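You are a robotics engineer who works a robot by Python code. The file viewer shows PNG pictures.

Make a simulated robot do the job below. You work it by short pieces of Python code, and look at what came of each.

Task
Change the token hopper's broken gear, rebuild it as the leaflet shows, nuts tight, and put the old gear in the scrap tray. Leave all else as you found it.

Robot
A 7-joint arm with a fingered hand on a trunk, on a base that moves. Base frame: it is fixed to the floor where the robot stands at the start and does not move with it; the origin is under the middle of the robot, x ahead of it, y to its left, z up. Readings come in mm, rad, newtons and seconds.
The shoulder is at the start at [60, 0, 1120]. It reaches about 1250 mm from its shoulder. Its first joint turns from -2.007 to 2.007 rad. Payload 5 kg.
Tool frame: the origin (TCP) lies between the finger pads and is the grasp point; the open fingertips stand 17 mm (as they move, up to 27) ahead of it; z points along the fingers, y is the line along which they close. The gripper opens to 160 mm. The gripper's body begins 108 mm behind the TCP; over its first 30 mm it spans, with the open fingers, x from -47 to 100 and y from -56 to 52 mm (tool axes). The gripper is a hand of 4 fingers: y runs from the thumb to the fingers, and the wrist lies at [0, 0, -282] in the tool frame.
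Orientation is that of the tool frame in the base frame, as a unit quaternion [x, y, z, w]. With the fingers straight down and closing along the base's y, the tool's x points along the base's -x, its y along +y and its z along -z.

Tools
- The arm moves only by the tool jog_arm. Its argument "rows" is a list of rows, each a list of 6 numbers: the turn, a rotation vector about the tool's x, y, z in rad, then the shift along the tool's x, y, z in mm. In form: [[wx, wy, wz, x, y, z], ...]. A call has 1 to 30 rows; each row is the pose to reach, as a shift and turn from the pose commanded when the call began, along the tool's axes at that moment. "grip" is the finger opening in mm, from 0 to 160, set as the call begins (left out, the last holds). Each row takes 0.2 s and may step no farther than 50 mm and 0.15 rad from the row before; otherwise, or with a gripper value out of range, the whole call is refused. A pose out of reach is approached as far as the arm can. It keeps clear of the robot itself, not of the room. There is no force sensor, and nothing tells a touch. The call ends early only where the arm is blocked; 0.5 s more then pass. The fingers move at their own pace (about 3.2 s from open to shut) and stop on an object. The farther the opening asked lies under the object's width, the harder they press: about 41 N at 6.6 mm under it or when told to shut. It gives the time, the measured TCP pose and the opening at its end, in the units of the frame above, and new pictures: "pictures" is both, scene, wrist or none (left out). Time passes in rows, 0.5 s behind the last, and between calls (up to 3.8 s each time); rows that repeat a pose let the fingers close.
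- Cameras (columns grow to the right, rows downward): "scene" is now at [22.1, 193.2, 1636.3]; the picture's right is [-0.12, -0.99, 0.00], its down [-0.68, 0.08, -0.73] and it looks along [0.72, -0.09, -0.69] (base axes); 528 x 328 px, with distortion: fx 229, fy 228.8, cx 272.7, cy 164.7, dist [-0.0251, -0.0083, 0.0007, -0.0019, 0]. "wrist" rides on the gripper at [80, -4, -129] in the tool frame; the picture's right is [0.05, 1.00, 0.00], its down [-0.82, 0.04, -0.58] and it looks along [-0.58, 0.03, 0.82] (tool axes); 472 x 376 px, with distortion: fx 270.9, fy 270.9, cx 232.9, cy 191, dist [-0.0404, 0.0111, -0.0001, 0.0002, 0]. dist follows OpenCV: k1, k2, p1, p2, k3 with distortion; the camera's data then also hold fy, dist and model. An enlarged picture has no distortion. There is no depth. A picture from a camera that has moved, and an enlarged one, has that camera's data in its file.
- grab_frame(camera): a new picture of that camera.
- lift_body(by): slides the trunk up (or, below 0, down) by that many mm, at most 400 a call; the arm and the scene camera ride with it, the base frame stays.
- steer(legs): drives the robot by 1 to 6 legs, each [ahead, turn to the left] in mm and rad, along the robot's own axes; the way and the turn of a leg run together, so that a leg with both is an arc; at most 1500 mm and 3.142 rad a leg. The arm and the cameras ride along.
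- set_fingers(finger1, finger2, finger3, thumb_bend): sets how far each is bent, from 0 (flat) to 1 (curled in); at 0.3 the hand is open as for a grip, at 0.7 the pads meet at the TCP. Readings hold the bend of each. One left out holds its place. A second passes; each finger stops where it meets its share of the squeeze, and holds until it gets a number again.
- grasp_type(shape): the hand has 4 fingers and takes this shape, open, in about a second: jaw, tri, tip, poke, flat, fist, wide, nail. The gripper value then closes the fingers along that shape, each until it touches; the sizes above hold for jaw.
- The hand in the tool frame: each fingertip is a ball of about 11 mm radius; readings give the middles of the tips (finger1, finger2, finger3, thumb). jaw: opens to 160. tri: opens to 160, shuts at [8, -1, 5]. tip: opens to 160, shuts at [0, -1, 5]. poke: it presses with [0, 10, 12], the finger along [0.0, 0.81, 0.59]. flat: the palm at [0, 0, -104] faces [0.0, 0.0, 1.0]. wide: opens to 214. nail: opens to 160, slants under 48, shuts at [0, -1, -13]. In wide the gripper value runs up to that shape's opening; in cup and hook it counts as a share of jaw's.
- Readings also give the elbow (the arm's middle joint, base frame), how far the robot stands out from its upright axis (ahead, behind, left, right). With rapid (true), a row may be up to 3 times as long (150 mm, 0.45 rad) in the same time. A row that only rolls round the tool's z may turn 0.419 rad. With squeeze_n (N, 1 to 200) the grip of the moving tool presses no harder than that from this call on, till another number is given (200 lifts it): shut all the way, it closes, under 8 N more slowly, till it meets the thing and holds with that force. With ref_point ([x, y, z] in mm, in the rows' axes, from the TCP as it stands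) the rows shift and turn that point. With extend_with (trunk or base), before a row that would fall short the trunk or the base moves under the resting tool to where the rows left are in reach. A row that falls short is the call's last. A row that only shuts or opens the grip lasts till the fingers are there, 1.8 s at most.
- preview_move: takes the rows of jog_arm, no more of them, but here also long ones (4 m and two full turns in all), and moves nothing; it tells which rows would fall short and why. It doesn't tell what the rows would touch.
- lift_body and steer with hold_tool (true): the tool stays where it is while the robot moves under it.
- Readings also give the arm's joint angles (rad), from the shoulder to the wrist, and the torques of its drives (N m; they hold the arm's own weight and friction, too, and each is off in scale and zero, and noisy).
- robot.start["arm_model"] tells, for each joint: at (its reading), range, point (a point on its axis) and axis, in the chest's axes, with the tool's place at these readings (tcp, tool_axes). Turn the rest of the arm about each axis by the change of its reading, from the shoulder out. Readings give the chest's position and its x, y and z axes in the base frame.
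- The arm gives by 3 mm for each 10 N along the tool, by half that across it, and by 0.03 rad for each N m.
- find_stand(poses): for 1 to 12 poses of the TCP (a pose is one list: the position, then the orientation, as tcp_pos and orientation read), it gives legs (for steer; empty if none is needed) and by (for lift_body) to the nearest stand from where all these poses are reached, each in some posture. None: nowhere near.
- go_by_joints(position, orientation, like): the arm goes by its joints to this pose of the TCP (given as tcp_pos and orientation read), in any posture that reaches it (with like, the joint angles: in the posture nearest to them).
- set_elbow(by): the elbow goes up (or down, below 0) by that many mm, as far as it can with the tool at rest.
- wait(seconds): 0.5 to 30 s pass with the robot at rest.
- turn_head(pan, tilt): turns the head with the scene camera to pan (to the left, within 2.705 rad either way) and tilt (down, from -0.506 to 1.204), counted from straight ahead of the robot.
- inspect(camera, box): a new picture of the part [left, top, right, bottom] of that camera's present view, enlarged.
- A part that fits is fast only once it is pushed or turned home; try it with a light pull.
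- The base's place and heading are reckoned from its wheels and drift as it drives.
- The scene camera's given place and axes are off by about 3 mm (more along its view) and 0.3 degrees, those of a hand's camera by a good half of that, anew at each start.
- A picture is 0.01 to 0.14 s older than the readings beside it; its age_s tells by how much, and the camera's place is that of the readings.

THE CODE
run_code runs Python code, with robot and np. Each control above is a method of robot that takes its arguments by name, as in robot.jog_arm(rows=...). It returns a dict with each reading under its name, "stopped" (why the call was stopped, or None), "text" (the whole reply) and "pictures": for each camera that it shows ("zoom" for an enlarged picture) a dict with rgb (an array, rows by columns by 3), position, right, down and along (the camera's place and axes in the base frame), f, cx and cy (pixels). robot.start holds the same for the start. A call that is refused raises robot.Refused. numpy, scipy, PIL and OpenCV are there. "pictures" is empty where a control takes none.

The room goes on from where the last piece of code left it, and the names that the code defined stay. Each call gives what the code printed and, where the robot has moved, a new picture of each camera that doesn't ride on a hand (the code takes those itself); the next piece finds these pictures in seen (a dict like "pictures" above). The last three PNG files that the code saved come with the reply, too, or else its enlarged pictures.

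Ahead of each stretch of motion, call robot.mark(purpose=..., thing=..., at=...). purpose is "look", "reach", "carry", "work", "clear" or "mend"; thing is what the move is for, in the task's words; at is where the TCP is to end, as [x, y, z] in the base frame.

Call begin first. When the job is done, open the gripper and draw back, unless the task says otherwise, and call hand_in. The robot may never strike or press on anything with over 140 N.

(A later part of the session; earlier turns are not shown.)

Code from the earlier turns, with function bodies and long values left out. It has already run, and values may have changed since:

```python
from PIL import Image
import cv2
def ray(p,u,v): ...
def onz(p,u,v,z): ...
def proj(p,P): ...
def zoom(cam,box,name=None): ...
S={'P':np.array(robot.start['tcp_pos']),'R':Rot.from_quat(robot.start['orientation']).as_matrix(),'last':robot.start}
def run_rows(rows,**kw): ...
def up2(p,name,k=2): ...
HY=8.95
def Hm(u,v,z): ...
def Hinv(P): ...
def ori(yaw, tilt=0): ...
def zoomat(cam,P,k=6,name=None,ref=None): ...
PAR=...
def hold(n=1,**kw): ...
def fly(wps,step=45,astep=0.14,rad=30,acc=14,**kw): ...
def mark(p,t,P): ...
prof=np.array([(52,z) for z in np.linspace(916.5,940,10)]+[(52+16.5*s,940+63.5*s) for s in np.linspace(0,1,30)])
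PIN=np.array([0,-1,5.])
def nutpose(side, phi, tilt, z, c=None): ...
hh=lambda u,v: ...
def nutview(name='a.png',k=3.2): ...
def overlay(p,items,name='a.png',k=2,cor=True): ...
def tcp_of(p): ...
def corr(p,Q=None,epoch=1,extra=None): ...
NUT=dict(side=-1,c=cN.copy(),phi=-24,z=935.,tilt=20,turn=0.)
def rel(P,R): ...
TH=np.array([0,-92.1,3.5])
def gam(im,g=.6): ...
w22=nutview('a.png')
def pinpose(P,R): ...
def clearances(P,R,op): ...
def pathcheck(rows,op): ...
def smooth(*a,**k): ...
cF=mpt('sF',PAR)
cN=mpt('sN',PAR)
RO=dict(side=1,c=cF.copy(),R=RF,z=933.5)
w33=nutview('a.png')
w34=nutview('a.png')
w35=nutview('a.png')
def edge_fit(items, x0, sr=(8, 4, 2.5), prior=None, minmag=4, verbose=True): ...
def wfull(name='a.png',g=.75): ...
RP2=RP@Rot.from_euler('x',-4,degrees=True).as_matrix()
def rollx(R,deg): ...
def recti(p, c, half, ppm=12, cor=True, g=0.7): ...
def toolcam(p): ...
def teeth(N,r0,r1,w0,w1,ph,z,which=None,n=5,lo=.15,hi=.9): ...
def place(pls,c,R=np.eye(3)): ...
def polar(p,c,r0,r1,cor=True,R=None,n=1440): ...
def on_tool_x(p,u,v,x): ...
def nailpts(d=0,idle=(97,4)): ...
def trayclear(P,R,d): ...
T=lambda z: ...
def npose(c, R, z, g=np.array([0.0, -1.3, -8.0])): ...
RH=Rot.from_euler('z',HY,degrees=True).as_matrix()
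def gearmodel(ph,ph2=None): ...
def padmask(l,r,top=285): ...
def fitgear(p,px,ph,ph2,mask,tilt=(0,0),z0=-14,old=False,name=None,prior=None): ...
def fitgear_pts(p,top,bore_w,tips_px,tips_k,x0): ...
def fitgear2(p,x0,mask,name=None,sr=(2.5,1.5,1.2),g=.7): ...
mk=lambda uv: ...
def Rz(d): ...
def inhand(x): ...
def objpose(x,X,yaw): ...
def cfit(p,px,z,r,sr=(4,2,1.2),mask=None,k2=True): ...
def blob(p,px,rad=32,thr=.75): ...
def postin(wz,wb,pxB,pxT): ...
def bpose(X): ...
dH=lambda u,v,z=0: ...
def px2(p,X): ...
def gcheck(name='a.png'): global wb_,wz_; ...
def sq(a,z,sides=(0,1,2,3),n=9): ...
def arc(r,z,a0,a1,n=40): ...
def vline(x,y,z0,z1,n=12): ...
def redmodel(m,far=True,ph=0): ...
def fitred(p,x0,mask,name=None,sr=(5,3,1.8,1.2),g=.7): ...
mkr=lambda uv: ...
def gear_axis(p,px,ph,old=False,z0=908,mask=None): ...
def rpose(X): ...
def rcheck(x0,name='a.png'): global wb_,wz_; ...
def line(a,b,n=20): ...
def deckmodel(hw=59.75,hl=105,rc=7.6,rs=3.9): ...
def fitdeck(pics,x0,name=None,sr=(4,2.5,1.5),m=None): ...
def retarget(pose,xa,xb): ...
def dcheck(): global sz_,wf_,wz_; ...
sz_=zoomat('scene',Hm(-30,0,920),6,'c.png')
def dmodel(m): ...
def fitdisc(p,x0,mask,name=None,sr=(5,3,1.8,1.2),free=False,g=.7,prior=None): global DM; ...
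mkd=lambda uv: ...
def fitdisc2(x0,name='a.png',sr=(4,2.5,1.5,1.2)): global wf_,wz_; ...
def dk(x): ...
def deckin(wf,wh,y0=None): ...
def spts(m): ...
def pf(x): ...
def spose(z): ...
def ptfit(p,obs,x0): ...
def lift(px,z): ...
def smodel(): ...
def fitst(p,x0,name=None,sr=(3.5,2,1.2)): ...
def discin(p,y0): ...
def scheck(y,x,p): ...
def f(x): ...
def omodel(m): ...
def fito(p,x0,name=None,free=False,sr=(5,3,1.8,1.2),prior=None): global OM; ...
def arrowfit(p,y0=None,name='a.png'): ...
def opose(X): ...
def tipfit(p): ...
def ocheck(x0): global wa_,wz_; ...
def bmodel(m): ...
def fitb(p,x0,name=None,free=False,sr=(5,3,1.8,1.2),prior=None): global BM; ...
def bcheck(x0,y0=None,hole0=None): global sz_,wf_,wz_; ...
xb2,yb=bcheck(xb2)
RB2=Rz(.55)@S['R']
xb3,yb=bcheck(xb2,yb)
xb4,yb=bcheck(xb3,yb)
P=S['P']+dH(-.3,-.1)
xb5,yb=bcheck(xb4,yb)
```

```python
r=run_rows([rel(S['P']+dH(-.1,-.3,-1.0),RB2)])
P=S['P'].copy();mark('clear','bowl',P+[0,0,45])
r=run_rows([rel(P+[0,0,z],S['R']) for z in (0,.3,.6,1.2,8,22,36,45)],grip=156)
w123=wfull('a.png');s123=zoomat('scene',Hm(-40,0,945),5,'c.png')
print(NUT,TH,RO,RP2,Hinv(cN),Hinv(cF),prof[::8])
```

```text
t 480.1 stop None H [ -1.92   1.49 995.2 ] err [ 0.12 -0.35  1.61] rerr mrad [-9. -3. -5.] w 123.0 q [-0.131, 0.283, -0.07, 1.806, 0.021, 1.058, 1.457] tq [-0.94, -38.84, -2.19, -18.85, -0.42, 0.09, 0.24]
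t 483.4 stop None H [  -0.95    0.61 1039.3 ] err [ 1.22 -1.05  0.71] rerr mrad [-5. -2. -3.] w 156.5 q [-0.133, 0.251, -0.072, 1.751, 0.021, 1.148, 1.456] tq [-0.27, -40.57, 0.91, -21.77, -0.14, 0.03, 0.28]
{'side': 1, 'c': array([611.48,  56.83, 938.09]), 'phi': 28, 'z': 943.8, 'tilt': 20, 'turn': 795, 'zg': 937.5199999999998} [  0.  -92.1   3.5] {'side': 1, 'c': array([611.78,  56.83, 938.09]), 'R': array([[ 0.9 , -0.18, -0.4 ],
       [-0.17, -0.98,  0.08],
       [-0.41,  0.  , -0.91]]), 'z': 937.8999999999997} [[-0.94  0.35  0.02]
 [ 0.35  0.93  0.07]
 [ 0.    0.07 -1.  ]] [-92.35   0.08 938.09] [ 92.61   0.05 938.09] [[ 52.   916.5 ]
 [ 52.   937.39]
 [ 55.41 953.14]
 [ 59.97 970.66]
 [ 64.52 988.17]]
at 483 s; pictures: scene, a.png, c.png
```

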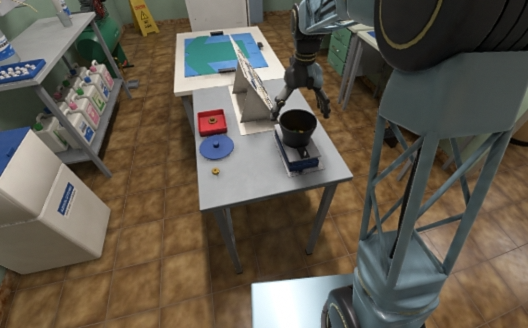

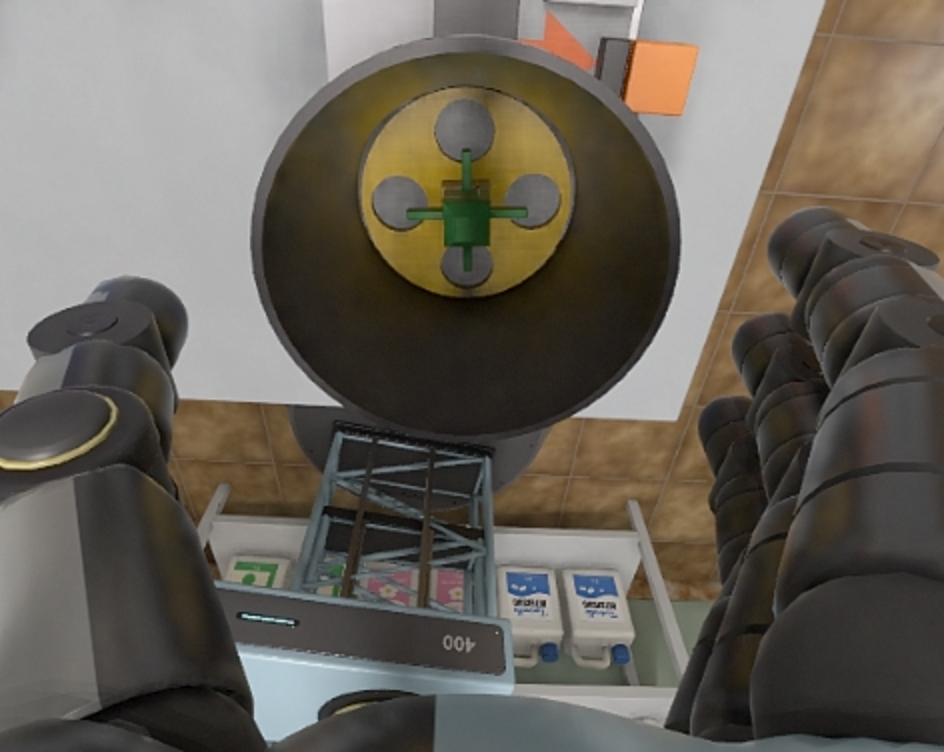

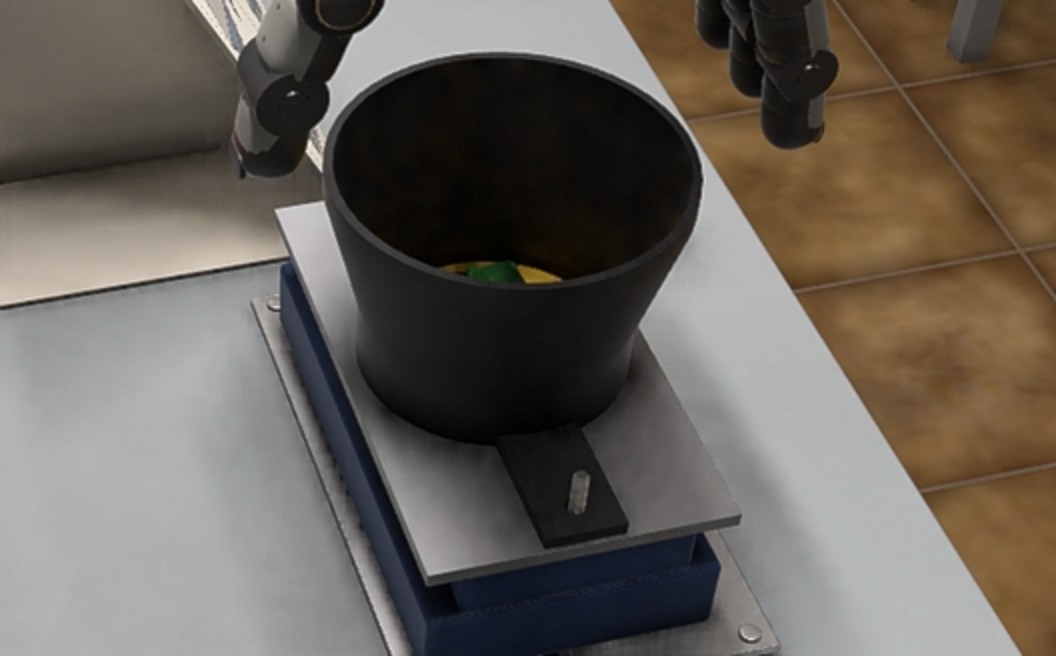

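```python
def sheet(ns,name,g=.8):
    ims=[]
    for n in ns:
        p=globals()[n];im=cv2.resize(gam(p['rgb'],g),(472,376),interpolation=cv2.INTER_CUBIC).copy();cv2.putText(im,n,(5,20),0,.7,(255,0,0),2);ims.append(im)
    while len(ims)%3: ims.append(np.zeros_like(ims[0]))
    Image.fromarray(np.vstack([np.hstack(ims[i:i+3]) for i in range(0,len(ims),3)])).save(name)
sheet(['w25','w26','w27','w28','w29','w30','w31','w32','w33'],'a.png');sheet(['w34','w35','w36','w37','w22','w23','w24','w20','w21'],'b.png')
for n in ['w26','w27','w28','w29','w30','w31','w32','w33','w34','w35','w36','w20','w21','w22','w23','w24']:
    P,R=tcp_of(globals()[n]);zz=RH.T@R[:,2];print(n,Hinv(P+R@PIN),'tilt',round(np.degrees(np.arccos(-zz[2]))),'yawY',round(np.degrees(np.arctan2(*(RH.T@R[:,1])[[0,1]]*[-1,1]))))
```

```text
w26 [ 46.21 -59.73 935.44] tilt 24 yawY 160
w27 [ 53.6  -57.24 937.84] tilt 24 yawY 160
w28 [ 49.38 -58.48 937.87] tilt 24 yawY 160
w29 [ 50.11 -52.61 940.51] tilt 24 yawY 160
w30 [ 47.89 -54.9  940.86] tilt 24 yawY 160
w31 [ 48.45 -55.23 942.82] tilt 24 yawY 160
w32 [ 47.89 -53.47 941.29] tilt 24 yawY 160
w33 [ 92.16   1.14 937.49] tilt 20 yawY -157
w34 [ 90.34   1.26 945.59] tilt 20 yawY -152
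w35 [ 121.4  -124.38  866.27] tilt 20 yawY -168
w36 [ 121.3  -122.98  863.08] tilt 20 yawY -168
w20 [-93.     0.19 948.06] tilt 20 yawY 20
w21 [-94.7   -2.12 935.34] tilt 20 yawY 5
w22 [-94.82  -0.73 938.03] tilt 20 yawY 17
w23 [-34.38 323.19 869.63] tilt 24 yawY 8
w24 [-34.94 322.67 865.86] tilt 24 yawY 8
at 483 s; pictures: a.png, b.png
```

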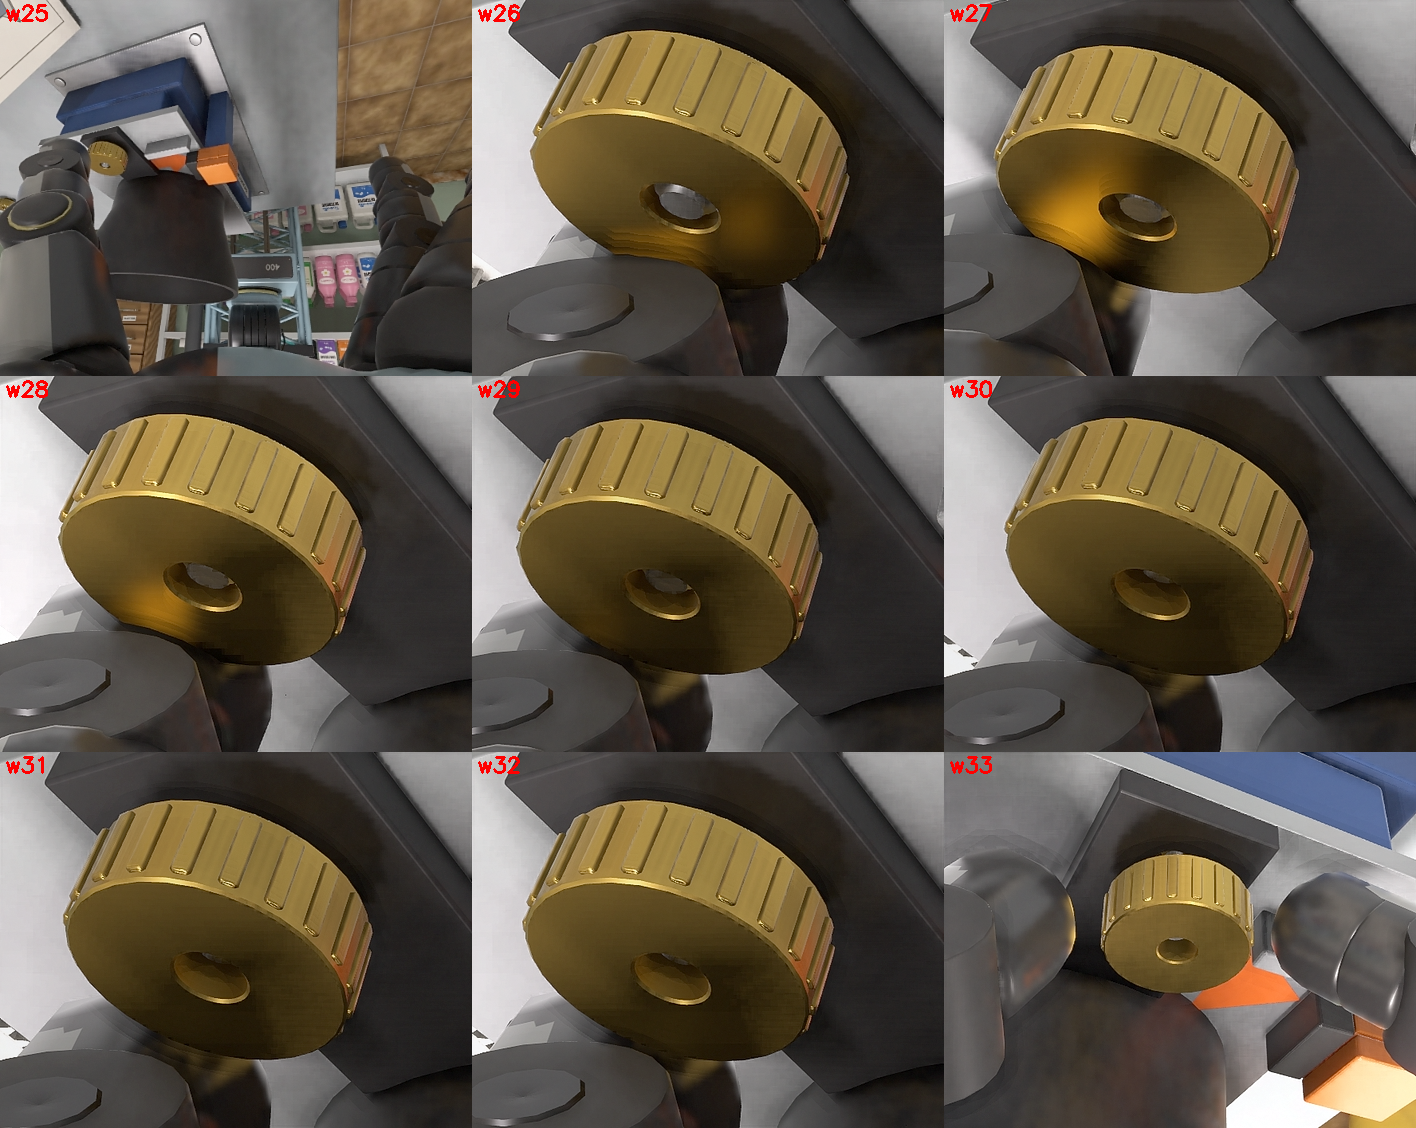

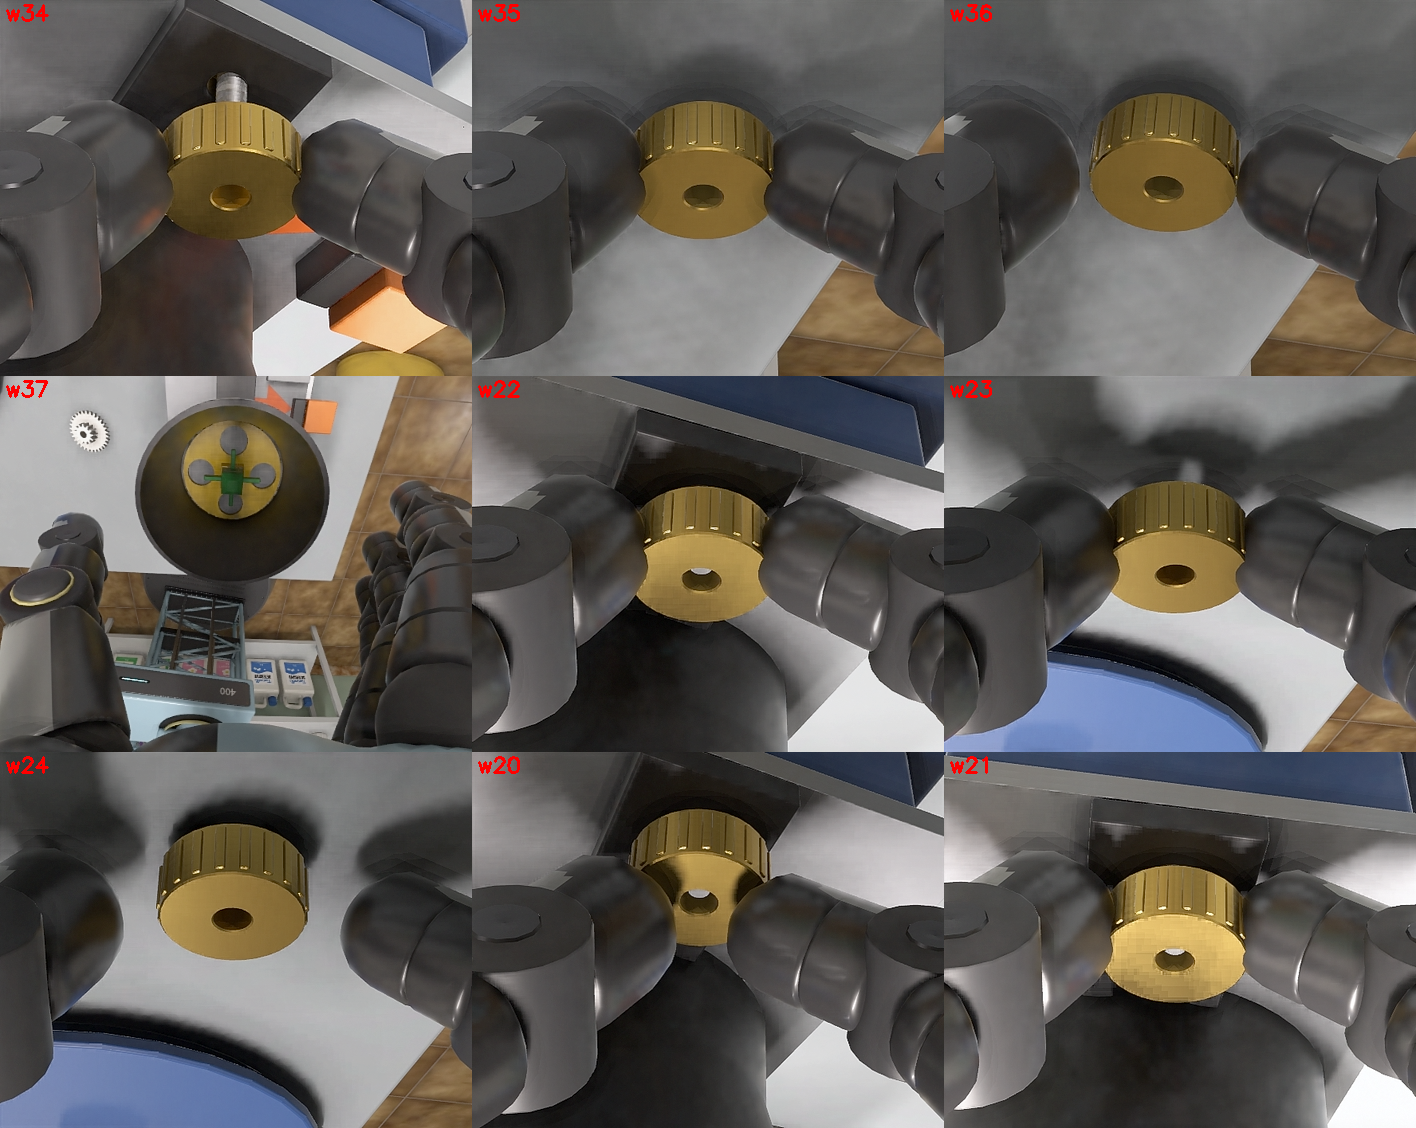

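```python
RFN=ori(HY-168,20);NB=Hm(121.3,-122.6,864.6)
for z in (0,15,30,50,80,110): print(z,clearances(*pinpose(NB+[0,0,z],RFN),38))
for phi in (14,16,20,25,30,33):
    print(phi,[clearances(*nutpose(1,phi,20,z,cF),op) for z,op in ((939.5,23),(939.5,36))])
wps1=[(Hm(70,-75,1046),ori(HY-174,8)),pinpose(NB+[0,0,160],ori(HY-168,17)),pinpose(NB+[0,0,112],RFN)]
rows=smooth(wps1,24,.08,30,7);print(len(rows),pathcheck(rows,160),pathcheck(rows,38))
```

```text
0 {'bowl': 63, 'leaf': 72, 'rib': 23, 'sens': 36, 'deck': 2}
15 {'bowl': 62, 'leaf': 79, 'rib': 23, 'sens': 36, 'deck': 3}
30 {'bowl': 63, 'leaf': 86, 'rib': 23, 'sens': 36, 'deck': 6}
50 {'bowl': 58, 'leaf': 96, 'rib': 26, 'sens': 36, 'deck': 14}
80 {'bowl': 52, 'leaf': 110, 'rib': 38, 'sens': 37, 'deck': 33}
110 {'bowl': 55, 'leaf': 125, 'rib': 55, 'sens': 48, 'deck': 57}
14 [{'bowl': 24, 'leaf': 35, 'rib': 7, 'sens': 30, 'deck': 11}, {'bowl': 25, 'leaf': 35, 'rib': 8, 'sens': 29, 'deck': 11}]
16 [{'bowl': 23, 'leaf': 33, 'rib': 7, 'sens': 31, 'deck': 11}, {'bowl': 23, 'leaf': 33, 'rib': 8, 'sens': 30, 'deck': 11}]
20 [{'bowl': 20, 'leaf': 29, 'rib': 8, 'sens': 33, 'deck': 11}, {'bowl': 21, 'leaf': 29, 'rib': 10, 'sens': 32, 'deck': 11}]
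25 [{'bowl': 17, 'leaf': 25, 'rib': 10, 'sens': 36, 'deck': 11}, {'bowl': 17, 'leaf': 25, 'rib': 12, 'sens': 35, 'deck': 11}]
30 [{'bowl': 14, 'leaf': 23, 'rib': 12, 'sens': 39, 'deck': 11}, {'bowl': 14, 'leaf': 23, 'rib': 14, 'sens': 38, 'deck': 11}]
33 [{'bowl': 12, 'leaf': 18, 'rib': 13, 'sens': 40, 'deck': 11}, {'bowl': 12, 'leaf': 18, 'rib': 15, 'sens': 39, 'deck': 12}]
12 {'bowl': 21, 'leaf': 96, 'rib': 42, 'sens': 43, 'deck': 50} {'bowl': 22, 'leaf': 126, 'rib': 57, 'sens': 49, 'deck': 58}
at 483 s; pictures: none, as the robot has not moved
```

```python
mark('reach','far nut',pinpose(NB,RFN)[0])
r=robot.grasp_type(shape='tip');S['last']=r
r=run_rows(rows,grip=38,squeeze_n=20)
print(r['gripper_width'])
if r['gripper_width']<50:
    r=fly([pinpose(NB+[0,0,22],RFN)],30,.1,20,10)
w124z=nutview('a.png');s124=zoomat('scene',Hm(110,-100,900),6,'c.png')
```

```text
t 487.2 stop None H [ 123.49 -124.36  981.6 ] err [ 0.49 -1.07  0.3 ] rerr mrad [-5.  2.  2.] w 39.6 q [-0.01, 0.77, -0.072, 1.075, -0.096, 1.618, 1.155] tq [-1.7, -65.38, -1.18, -21.38, -0.52, 0.38, 0.29]
39.6
t 488.9 stop None H [ 123.03 -124.08  892.3 ] err [-0.01 -0.87  1.  ] rerr mrad [-5.  2.  2.] w 39.0 q [-0.016, 0.826, -0.077, 1.171, -0.089, 1.468, 1.171] tq [-0.74, -66.32, -1.66, -19.91, -0.68, 0.5, 0.47]
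at 489 s; pictures: scene, a.png, c.png
```

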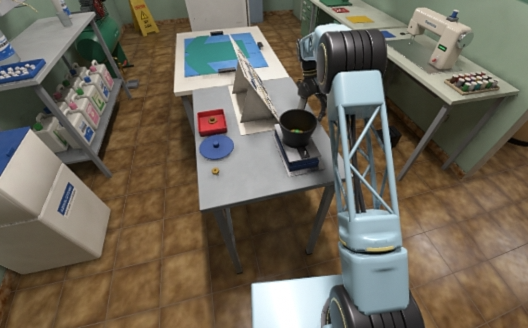

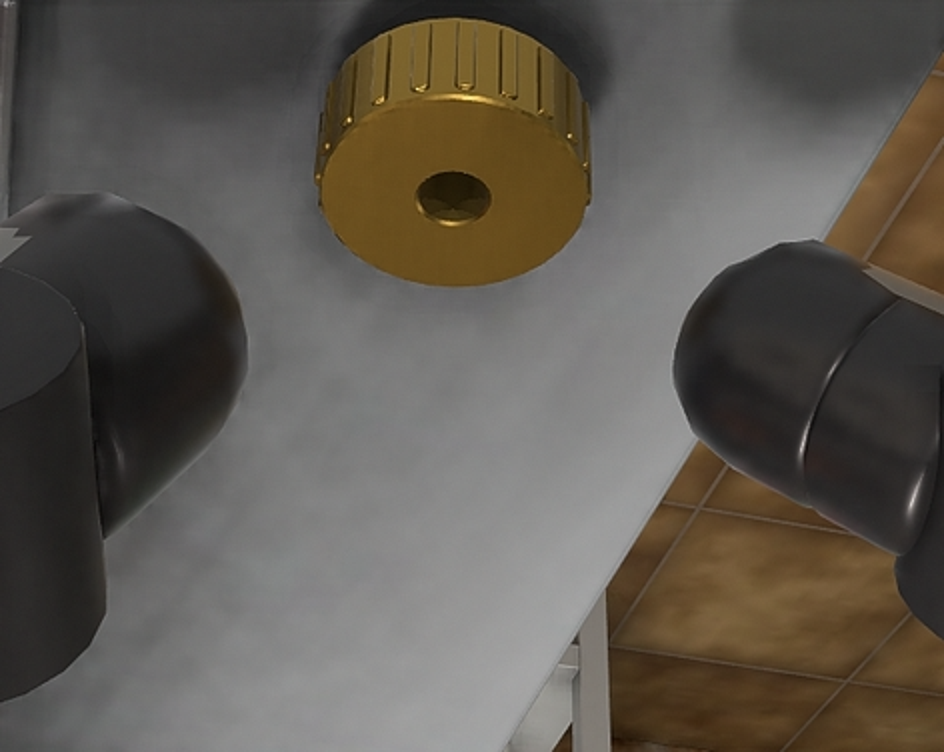

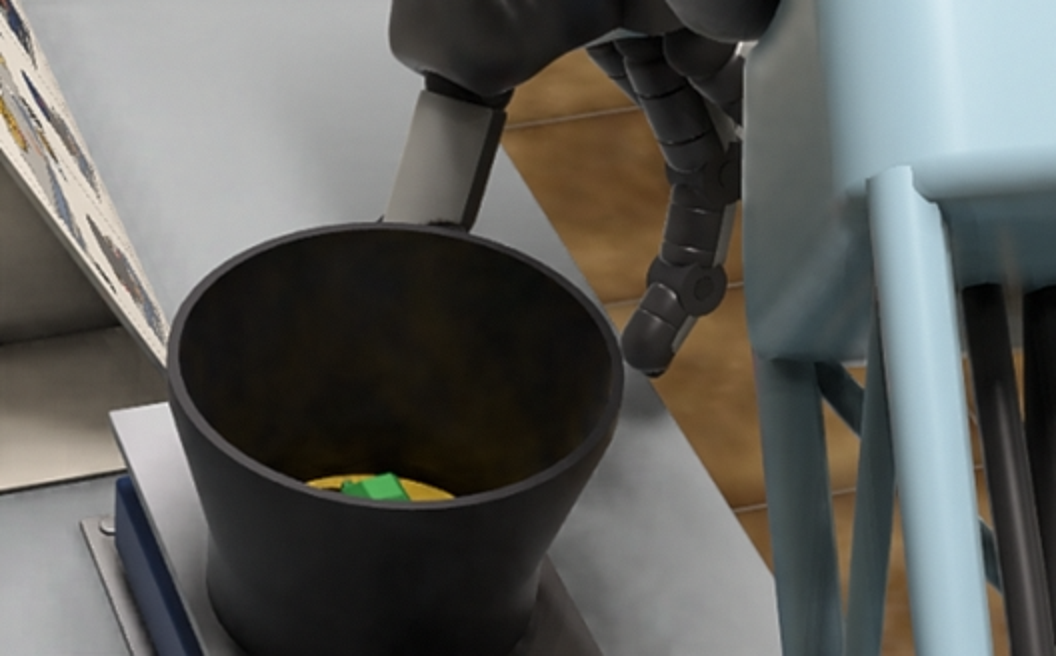

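```python
def nmodel(m,az):
    # az: direction (deg, body frame) toward the camera
    r_,rh,h=m
    return [arc(r_,0,az+115,az+245,40),arc(r_-.3,0,az-50,az+50,24),arc(rh,0,0,360,28),arc(r_,-h,az-50,az+50,30)]
NM=np.array([12.9,3.6,16.])
q=corr(w124z);c0=onz(q,*hh(454,198),866);az=np.degrees(np.arctan2(*(q['position']-c0)[[1,0]]))
y=edge_fit([(q,lambda x:place(nmodel([12.9,x[3],x[4]],az),x[:3]),None)],list(c0)+[3.6,16],sr=(4,2.5,1.3));NM=np.array([12.9,y[3],y[4]])
overlay(w124z,[(p_,(255,0,0)) for p_ in place(nmodel(NM,az),y[:3])],'a.png')
Pt,Rt=tcp_of(w124z);dN=y[:3]-(Pt+Rt@PIN);print('nut',Hinv(y[:3]),'nut-pinch',RH.T@dN)
```

```text
fit [658.06 -60.2  866.03   3.52  16.52] n [92] med 0.22
nut [ 119.01 -123.    866.03] nut-pinch [ -1.73  -0.04 -21.13]
at 489 s; pictures: a.png
```

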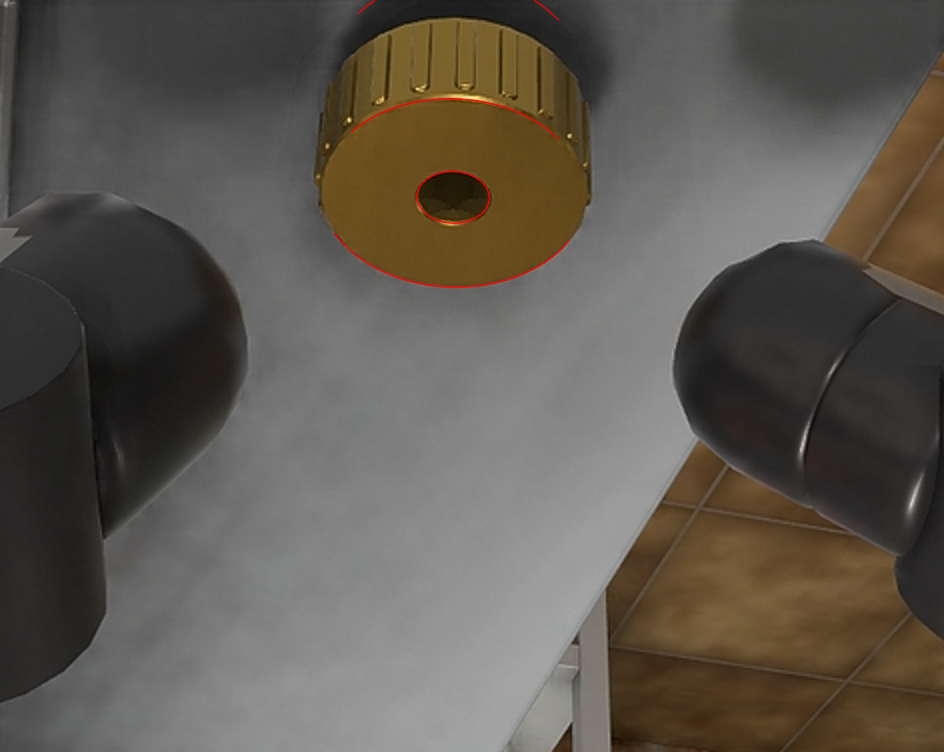

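```python
y=edge_fit([(q,lambda x:place(nmodel([12.9,x[3],x[4]],az),x[:3]),None)],list(y[:3])+[3.5,11.5],sr=(4,2.5,1.3));NM=np.array([12.9,y[3],y[4]])
dN=y[:3]-(Pt+Rt@PIN)
P=S['P']+np.r_[dN[:2],0];P[2]=S['P'][2];dz=-dN[2]+1.4
print(RH.T@dN,Hinv(P-[0,0,dz]+RFN@PIN))
r=run_rows([rel(P-[0,0,z],RFN) for z in (5,13,dz-2.5,dz)],grip=36)
w125z=nutview('a.png')
```

```text
fit [658.17 -60.15 866.14   3.53  10.74] n [114] med 0.22
[ -1.6   -0.   -21.01] [ 119.7  -122.6   864.19]
t 489.9 stop None H [ 121.25 -123.78  871.4 ] err [-0.23 -0.6   2.51] rerr mrad [-5.  2.  2.] w 34.2 q [-0.016, 0.841, -0.079, 1.194, -0.087, 1.431, 1.175] tq [-0.96, -62.86, -1.09, -18.46, -0.53, -0.05, 0.4]
at 490 s; pictures: scene, a.png
```

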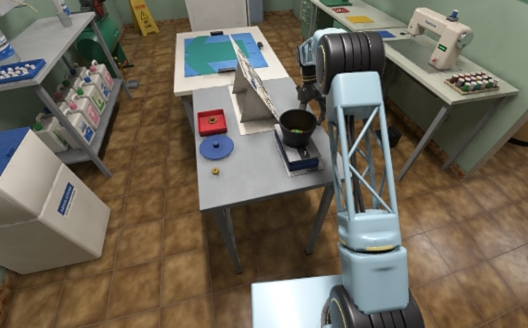

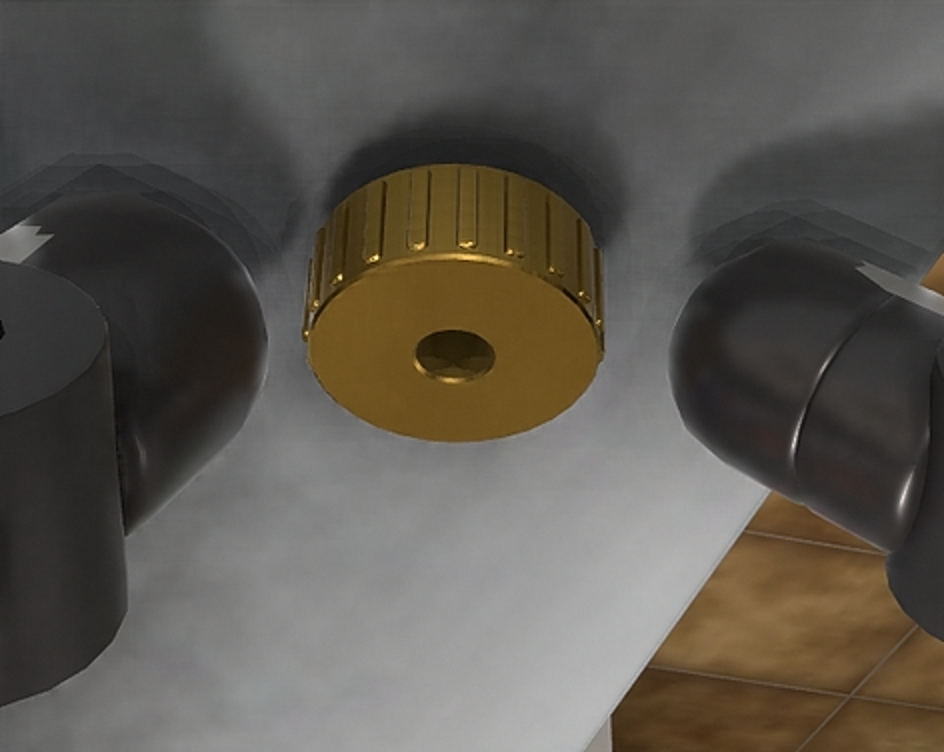

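```python
def fitn(p,px,x0=None,name='a.png',mask=None,tilt=20,fix=False):
    q=toolcam(p)
    if x0 is None:
        o,d=ray(q,*hh(*px));x0=list(o+d*(4-o[2])/d[2])+[0,tilt]
    def mod(x):
        c,Rg=inhand(list(x)+[0]);return place(nmodel(NM,180),c,Rg)
    x=edge_fit([(q,mod,mask)],x0,sr=(6,3,2,1.3),prior=[9,9,9]+([.01,.01] if fix else [9,9]),minmag=2)
    if name:
        im=np.array(Image.fromarray(gam(p['rgb'],.7)).resize((944,752),Image.BICUBIC))
        for pl in mod(x): cv2.polylines(im,[np.round(((proj(q,pl)+.5)*2-.5)*8).astype(np.int32)],False,(255,0,0),1,cv2.LINE_AA,3)
        Image.fromarray(im).save(name)
    return np.r_[x,0]
xn125=fitn(w125z,(455,356));print('top over pinch',(RFN@(xn125[:3]-PIN))[2],RH.T@RFN@(xn125[:3]-PIN))
xn35=fitn(w35,(462,393),name='b.png',mask=padmask(350,580,280));print(RH.T@RFN@(xn35[:3]-PIN))
xn22=fitn(w22,(459,405),name=None,mask=padmask(350,575,280));print(RH.T@RFN@(xn22[:3]-PIN))
print(np.array(r['fingertips']))
```

```text
fit [ 0.38 -0.85  4.25  0.43 20.29] n [120] med 0.17
top over pinch 0.5756931895057669 [ 0.63 -0.02  0.58]
fit [-1.93  0.01  1.62  1.36 20.27] n [112] med 0.15
[-0.43 -1.13  3.83]
fit [-4.27 -0.32  2.79  0.14 19.99] n [111] med 0.17
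[-3.04 -1.34  3.54]
[[ 29.7 123.5 -14.2]
 [  0.   28.5   7.5]
 [-30.4 124.9 -14.7]
 [  0.8 -29.8   3.3]]
at 490 s; pictures: a.png, b.png
```

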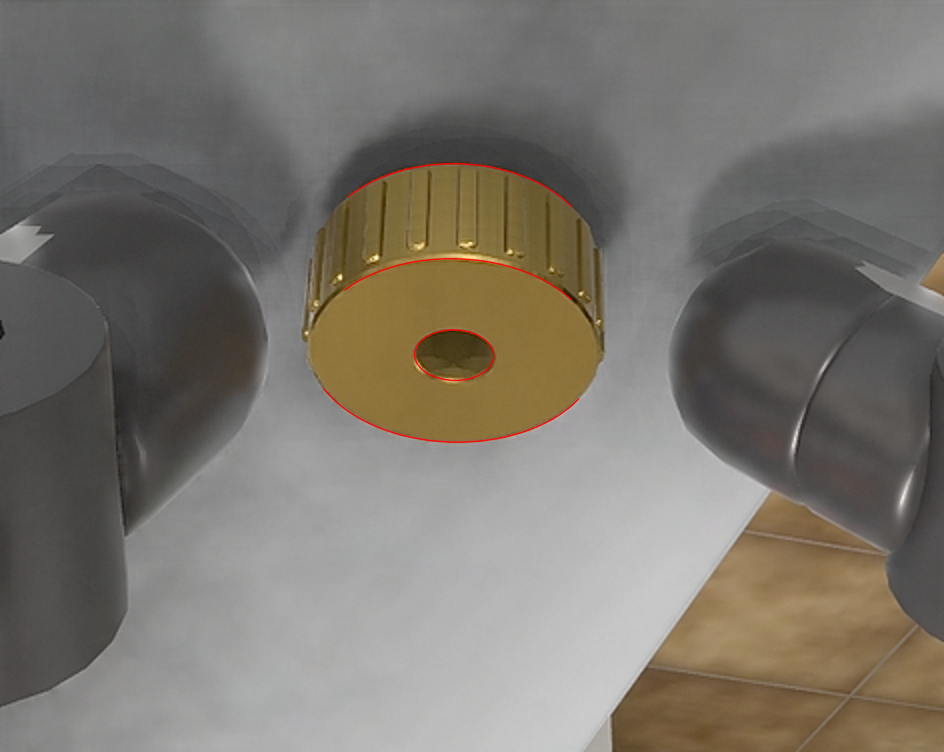

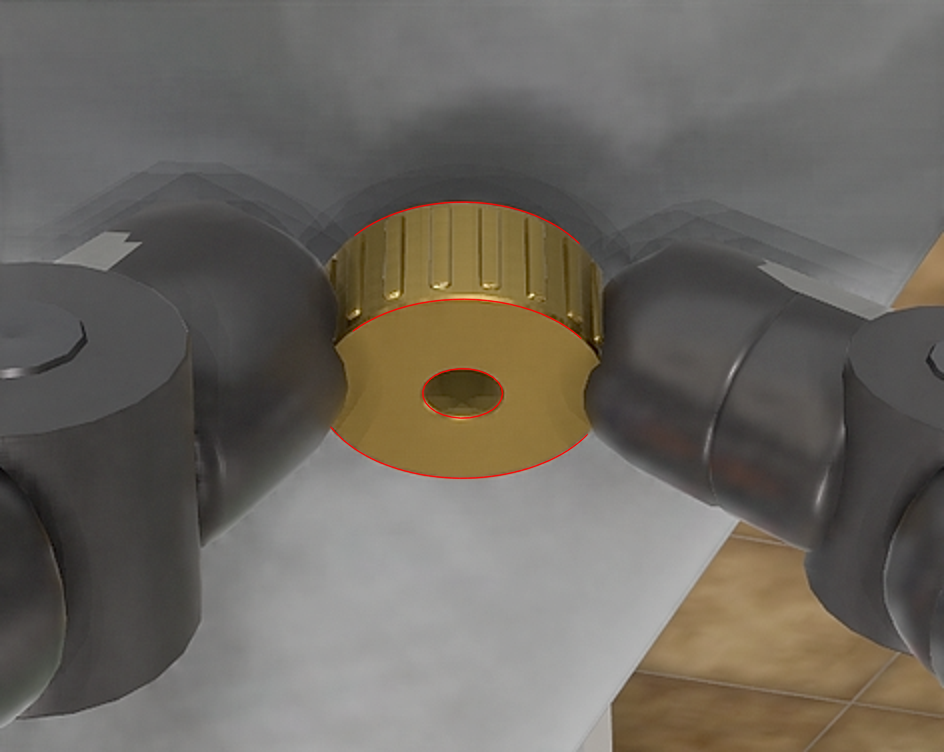

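```python
RFN2=rollx(RFN,-3);pin=S['P']+RFN@PIN+dH(.4,0,-.3)
r=run_rows([rel(*pinpose(pin,RFN2))])
w126z=nutview(None);x=fitn(w126z,(455,362),name=None);print(RH.T@RFN2@(x[:3]-PIN))
r=hold(1,grip=0,squeeze_n=20);print(np.array(r['fingertips']))
w127z=nutview(None);x=fitn(w127z,(458,368),mask=padmask(350,580,280));print(RH.T@RFN2@(x[:3]-PIN))
```

```text
t 490.5 stop None H [ 122.91 -122.94  871.5 ] err [0.96 0.19 2.87] rerr mrad [6. 2. 5.] w 35.9 q [-0.04, 0.827, -0.091, 1.216, -0.117, 1.401, 1.182] tq [-0.09, -62.91, -2.36, -17.06, -0.68, -0.36, 0.44]
fit [ 0.17 -0.33  5.26  2.39 19.84] n [118] med 0.18
[ 0.22 -0.65 -0.27]
t 492.0 stop None H [ 122.11 -122.3   872.2 ] err [0.06 0.69 3.57] rerr mrad [4. 2. 6.] w 23.2 q [-0.04, 0.827, -0.091, 1.218, -0.119, 1.398, 1.183] tq [-0.48, -62.1, -3.12, -19.17, -0.82, -0.07, 0.5]
[[ 30.  112.   -5.4]
 [  0.6  17.9   5.2]
 [-28.8 113.8  -3.8]
 [ -0.3 -23.9   2.6]]
fit [-0.1  -1.47  4.45  1.16 20.08] n [112] med 0.16
[-0.02  0.5   0.52]
at 492 s; pictures: scene, a.png
```

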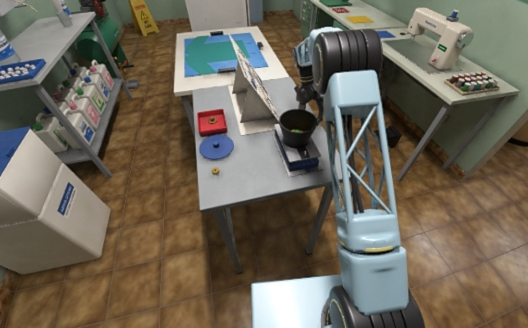

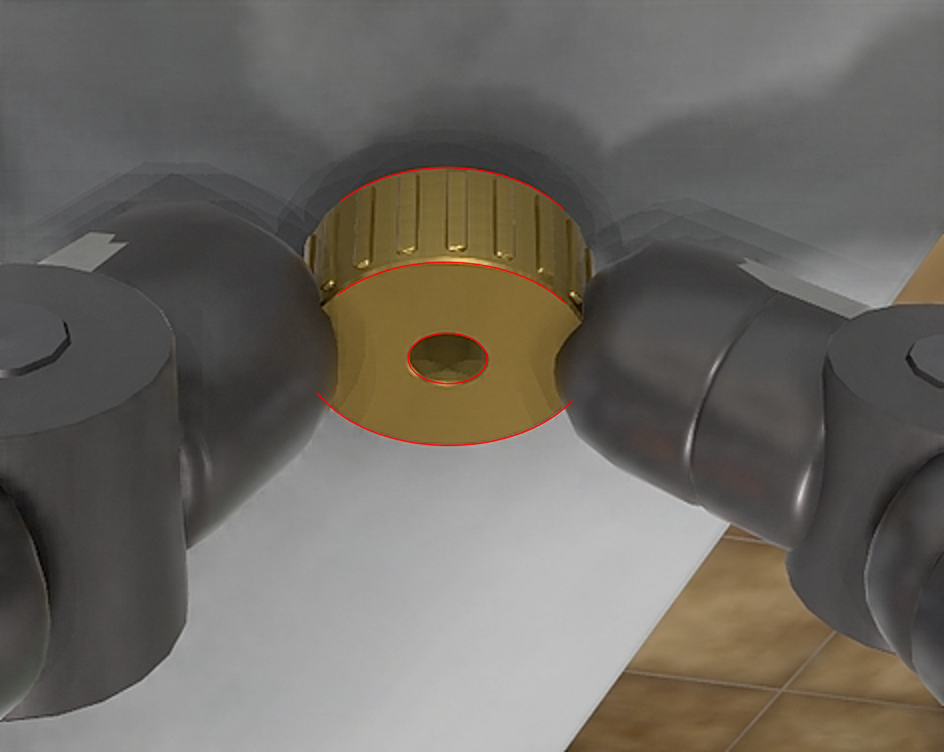

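```python
xn127=x.copy();P=S['P'].copy();mark('carry','far nut',nutpose(1,28,20,941,cF)[0])
r=run_rows([rel(P+[0,0,z],RFN2) for z in (3,7,13,20)])
w128z=nutview(None);xn=fitn(w128z,None,xn127[:5],mask=padmask(350,560,280));print(RH.T@RFN2@(xn[:3]-PIN),np.array(r['fingertips']))
```

```text
t 493.3 stop None H [ 123.09 -123.07  888.  ] err [ 1.16  0.09 -0.63] rerr mrad [-3. -2.  7.] w 21.6 q [-0.044, 0.812, -0.096, 1.208, -0.12, 1.424, 1.182] tq [-2.07, -66.8, -2.71, -21.61, -0.79, 0.48, 0.31]
fit [-0.12 -1.51  5.24  0.35 20.4 ] n [106] med 0.18
[-0.3   0.45 -0.21] [[ 30.8  93.9   4.9]
 [ -0.5  19.3   6. ]
 [-30.   93.8   4.8]
 [  0.1 -25.3   4.1]]
at 493 s; pictures: scene, a.png
```

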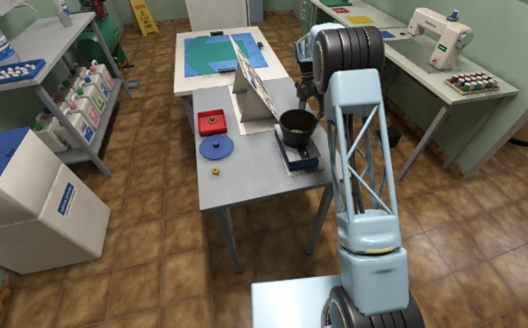

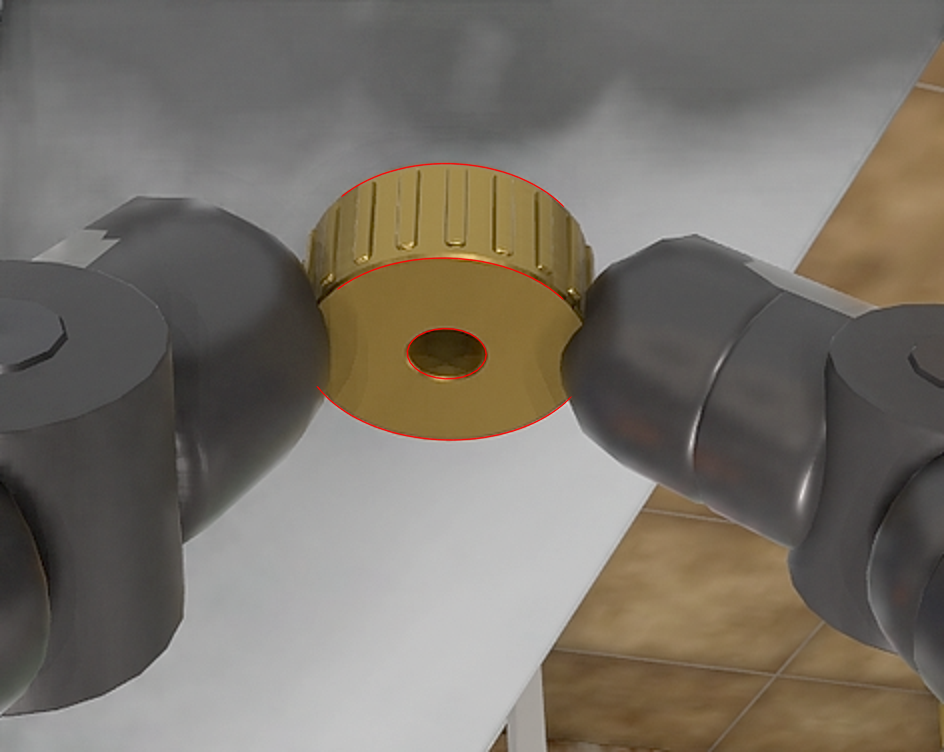

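```python
def ntarget(x,c,z,side,phi): return objpose(x,[c[0],c[1],z],(-180 if side>0 else 0)+phi)
cFc=cF+dH(.3,.8)
A=ntarget(xn,cFc,961,1,32)
wps=[(S['P']+[0,0,78],RFN2),(A[0]+dH(12,-30,8),A[1]),(A[0]+[0,0,5],A[1]),A]
rows=smooth(wps,26,.08,20,7);print(len(rows),pathcheck(rows,22),clearances(*ntarget(xn,cFc,941,1,32),22),clearances(*ntarget(xn,cFc,941,1,8),36))
r=run_rows(rows)
w129z=nutview(None);xn2_=fitn(w129z,None,xn[:5],mask=padmask(350,560,280),name='a.png')
w129h=zoom('wrist',[190,85,280,157]);up2(w129h,'b.png')
```

```text
11 {'bowl': 6, 'leaf': 28, 'rib': 22, 'sens': 33, 'deck': 5} {'bowl': 13, 'leaf': 18, 'rib': 14, 'sens': 41, 'deck': 13} {'bowl': 28, 'leaf': 29, 'rib': 7, 'sens': 26, 'deck': 13}
t 496.0 stop None H [ 96.57   0.57 965.6 ] err [ 1.22  0.16 -0.28] rerr mrad [-3. -2. -2.] w 21.6 q [-0.166, 0.649, -0.003, 1.323, -0.194, 1.47, 1.058] tq [-0.91, -61.44, -0.2, -21.73, -0.65, 0.47, 0.23]
fit [ 0.1  -1.25  5.04  0.76 20.43] n [105] med 0.17
at 496 s; pictures: scene, a.png, b.png
```

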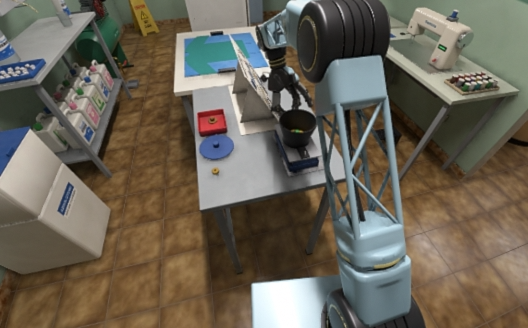

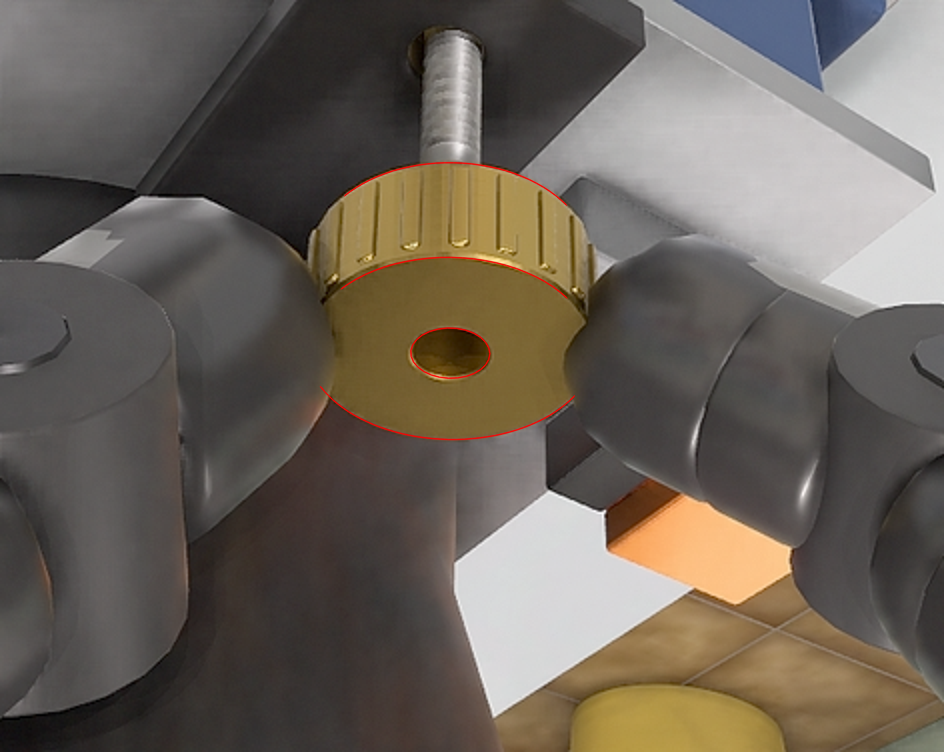

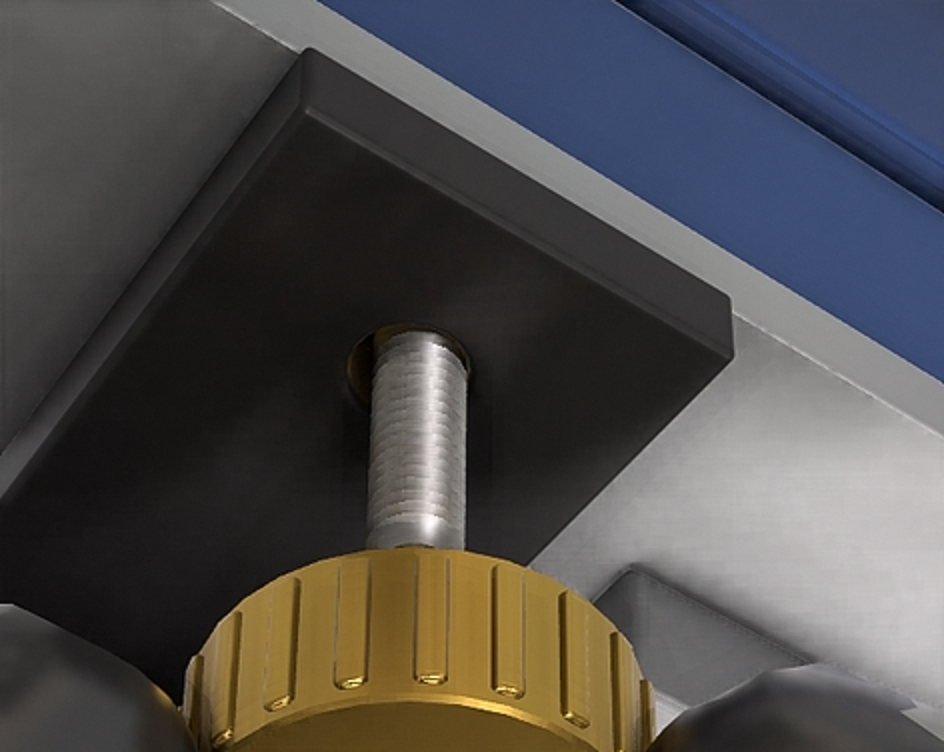

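```python
q=corr(w129h);Pt,Rt=tcp_of(w129h);c,Rg=inhand(xn2_);nb=c+Rg@[0,0,-16]
toward=(q['position']-cF)*[1,1,0];toward/=np.linalg.norm(toward)
e1=onz(q,*hh(306,109),921.7);e2=onz(q,*hh(734,358),921.7);print('ear width',np.linalg.norm(e1-e2),Hinv(e1),Hinv(e2))
print('hole',Hinv(onz(q,*hh(410,371),921.7)),'stud tip',Hinv(onz(q,*hh(415,544),938.1)-2.05*toward),'stud shoulder',Hinv(onz(q,*hh(416,515),936.4)-2.85*toward))
print('nut bottom',Hinv(Pt+Rt@nb),'top',Hinv(Pt+Rt@c))
q=corr(w33);print('w33 ear',np.linalg.norm(onz(q,*hh(352,66),921.7)-onz(q,*hh(668,192),921.7)))
up2(w34,'a.png')
```

```text
ear width 31.877338292646815 [102.92  16.9  921.7 ] [103.01 -14.98 921.7 ]
hole [ 90.32   1.11 921.7 ] stud tip [ 89.78   0.02 938.1 ] stud shoulder [ 89.73  -0.04 936.4 ]
nut bottom [ 92.1    1.21 946.73] top [ 92.14   1.14 962.73]
w33 ear 31.854273041155267
at 496 s; pictures: a.png
```

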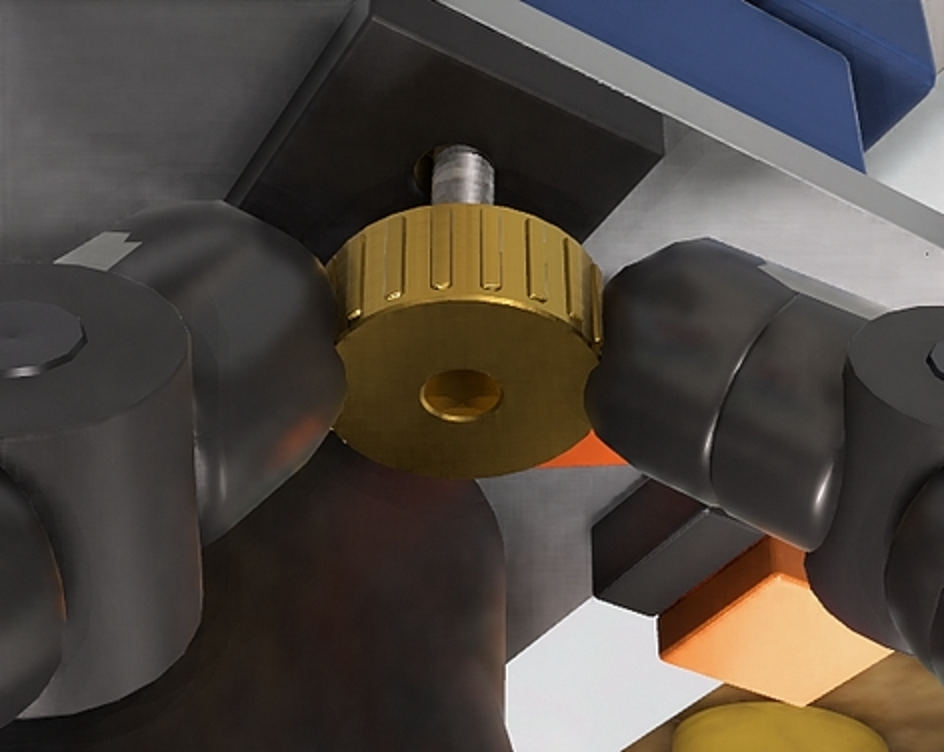

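```python
w129=wfull('a.png'); print({k:round(v,1) for k,v in PAR.items() if k in ['zb','bl','bw','ol','ow','zo','dl','dw','zd','du','dv','da','su','zs','bv']})
```

```text
{'zb': np.float64(853.6), 'bl': np.float64(122.0), 'bw': np.float64(72.6), 'ol': np.float64(114.3), 'ow': np.float64(63.2), 'zo': np.float64(855.2), 'dl': np.float64(105.3), 'dw': np.float64(59.7), 'zd': np.float64(916.1), 'du': np.float64(-0.3), 'dv': np.float64(0.3), 'da': np.float64(-0.2), 'su': np.float64(92.3), 'zs': np.float64(938.1), 'bv': np.float64(-7.0)}
at 496 s; pictures: a.png
```

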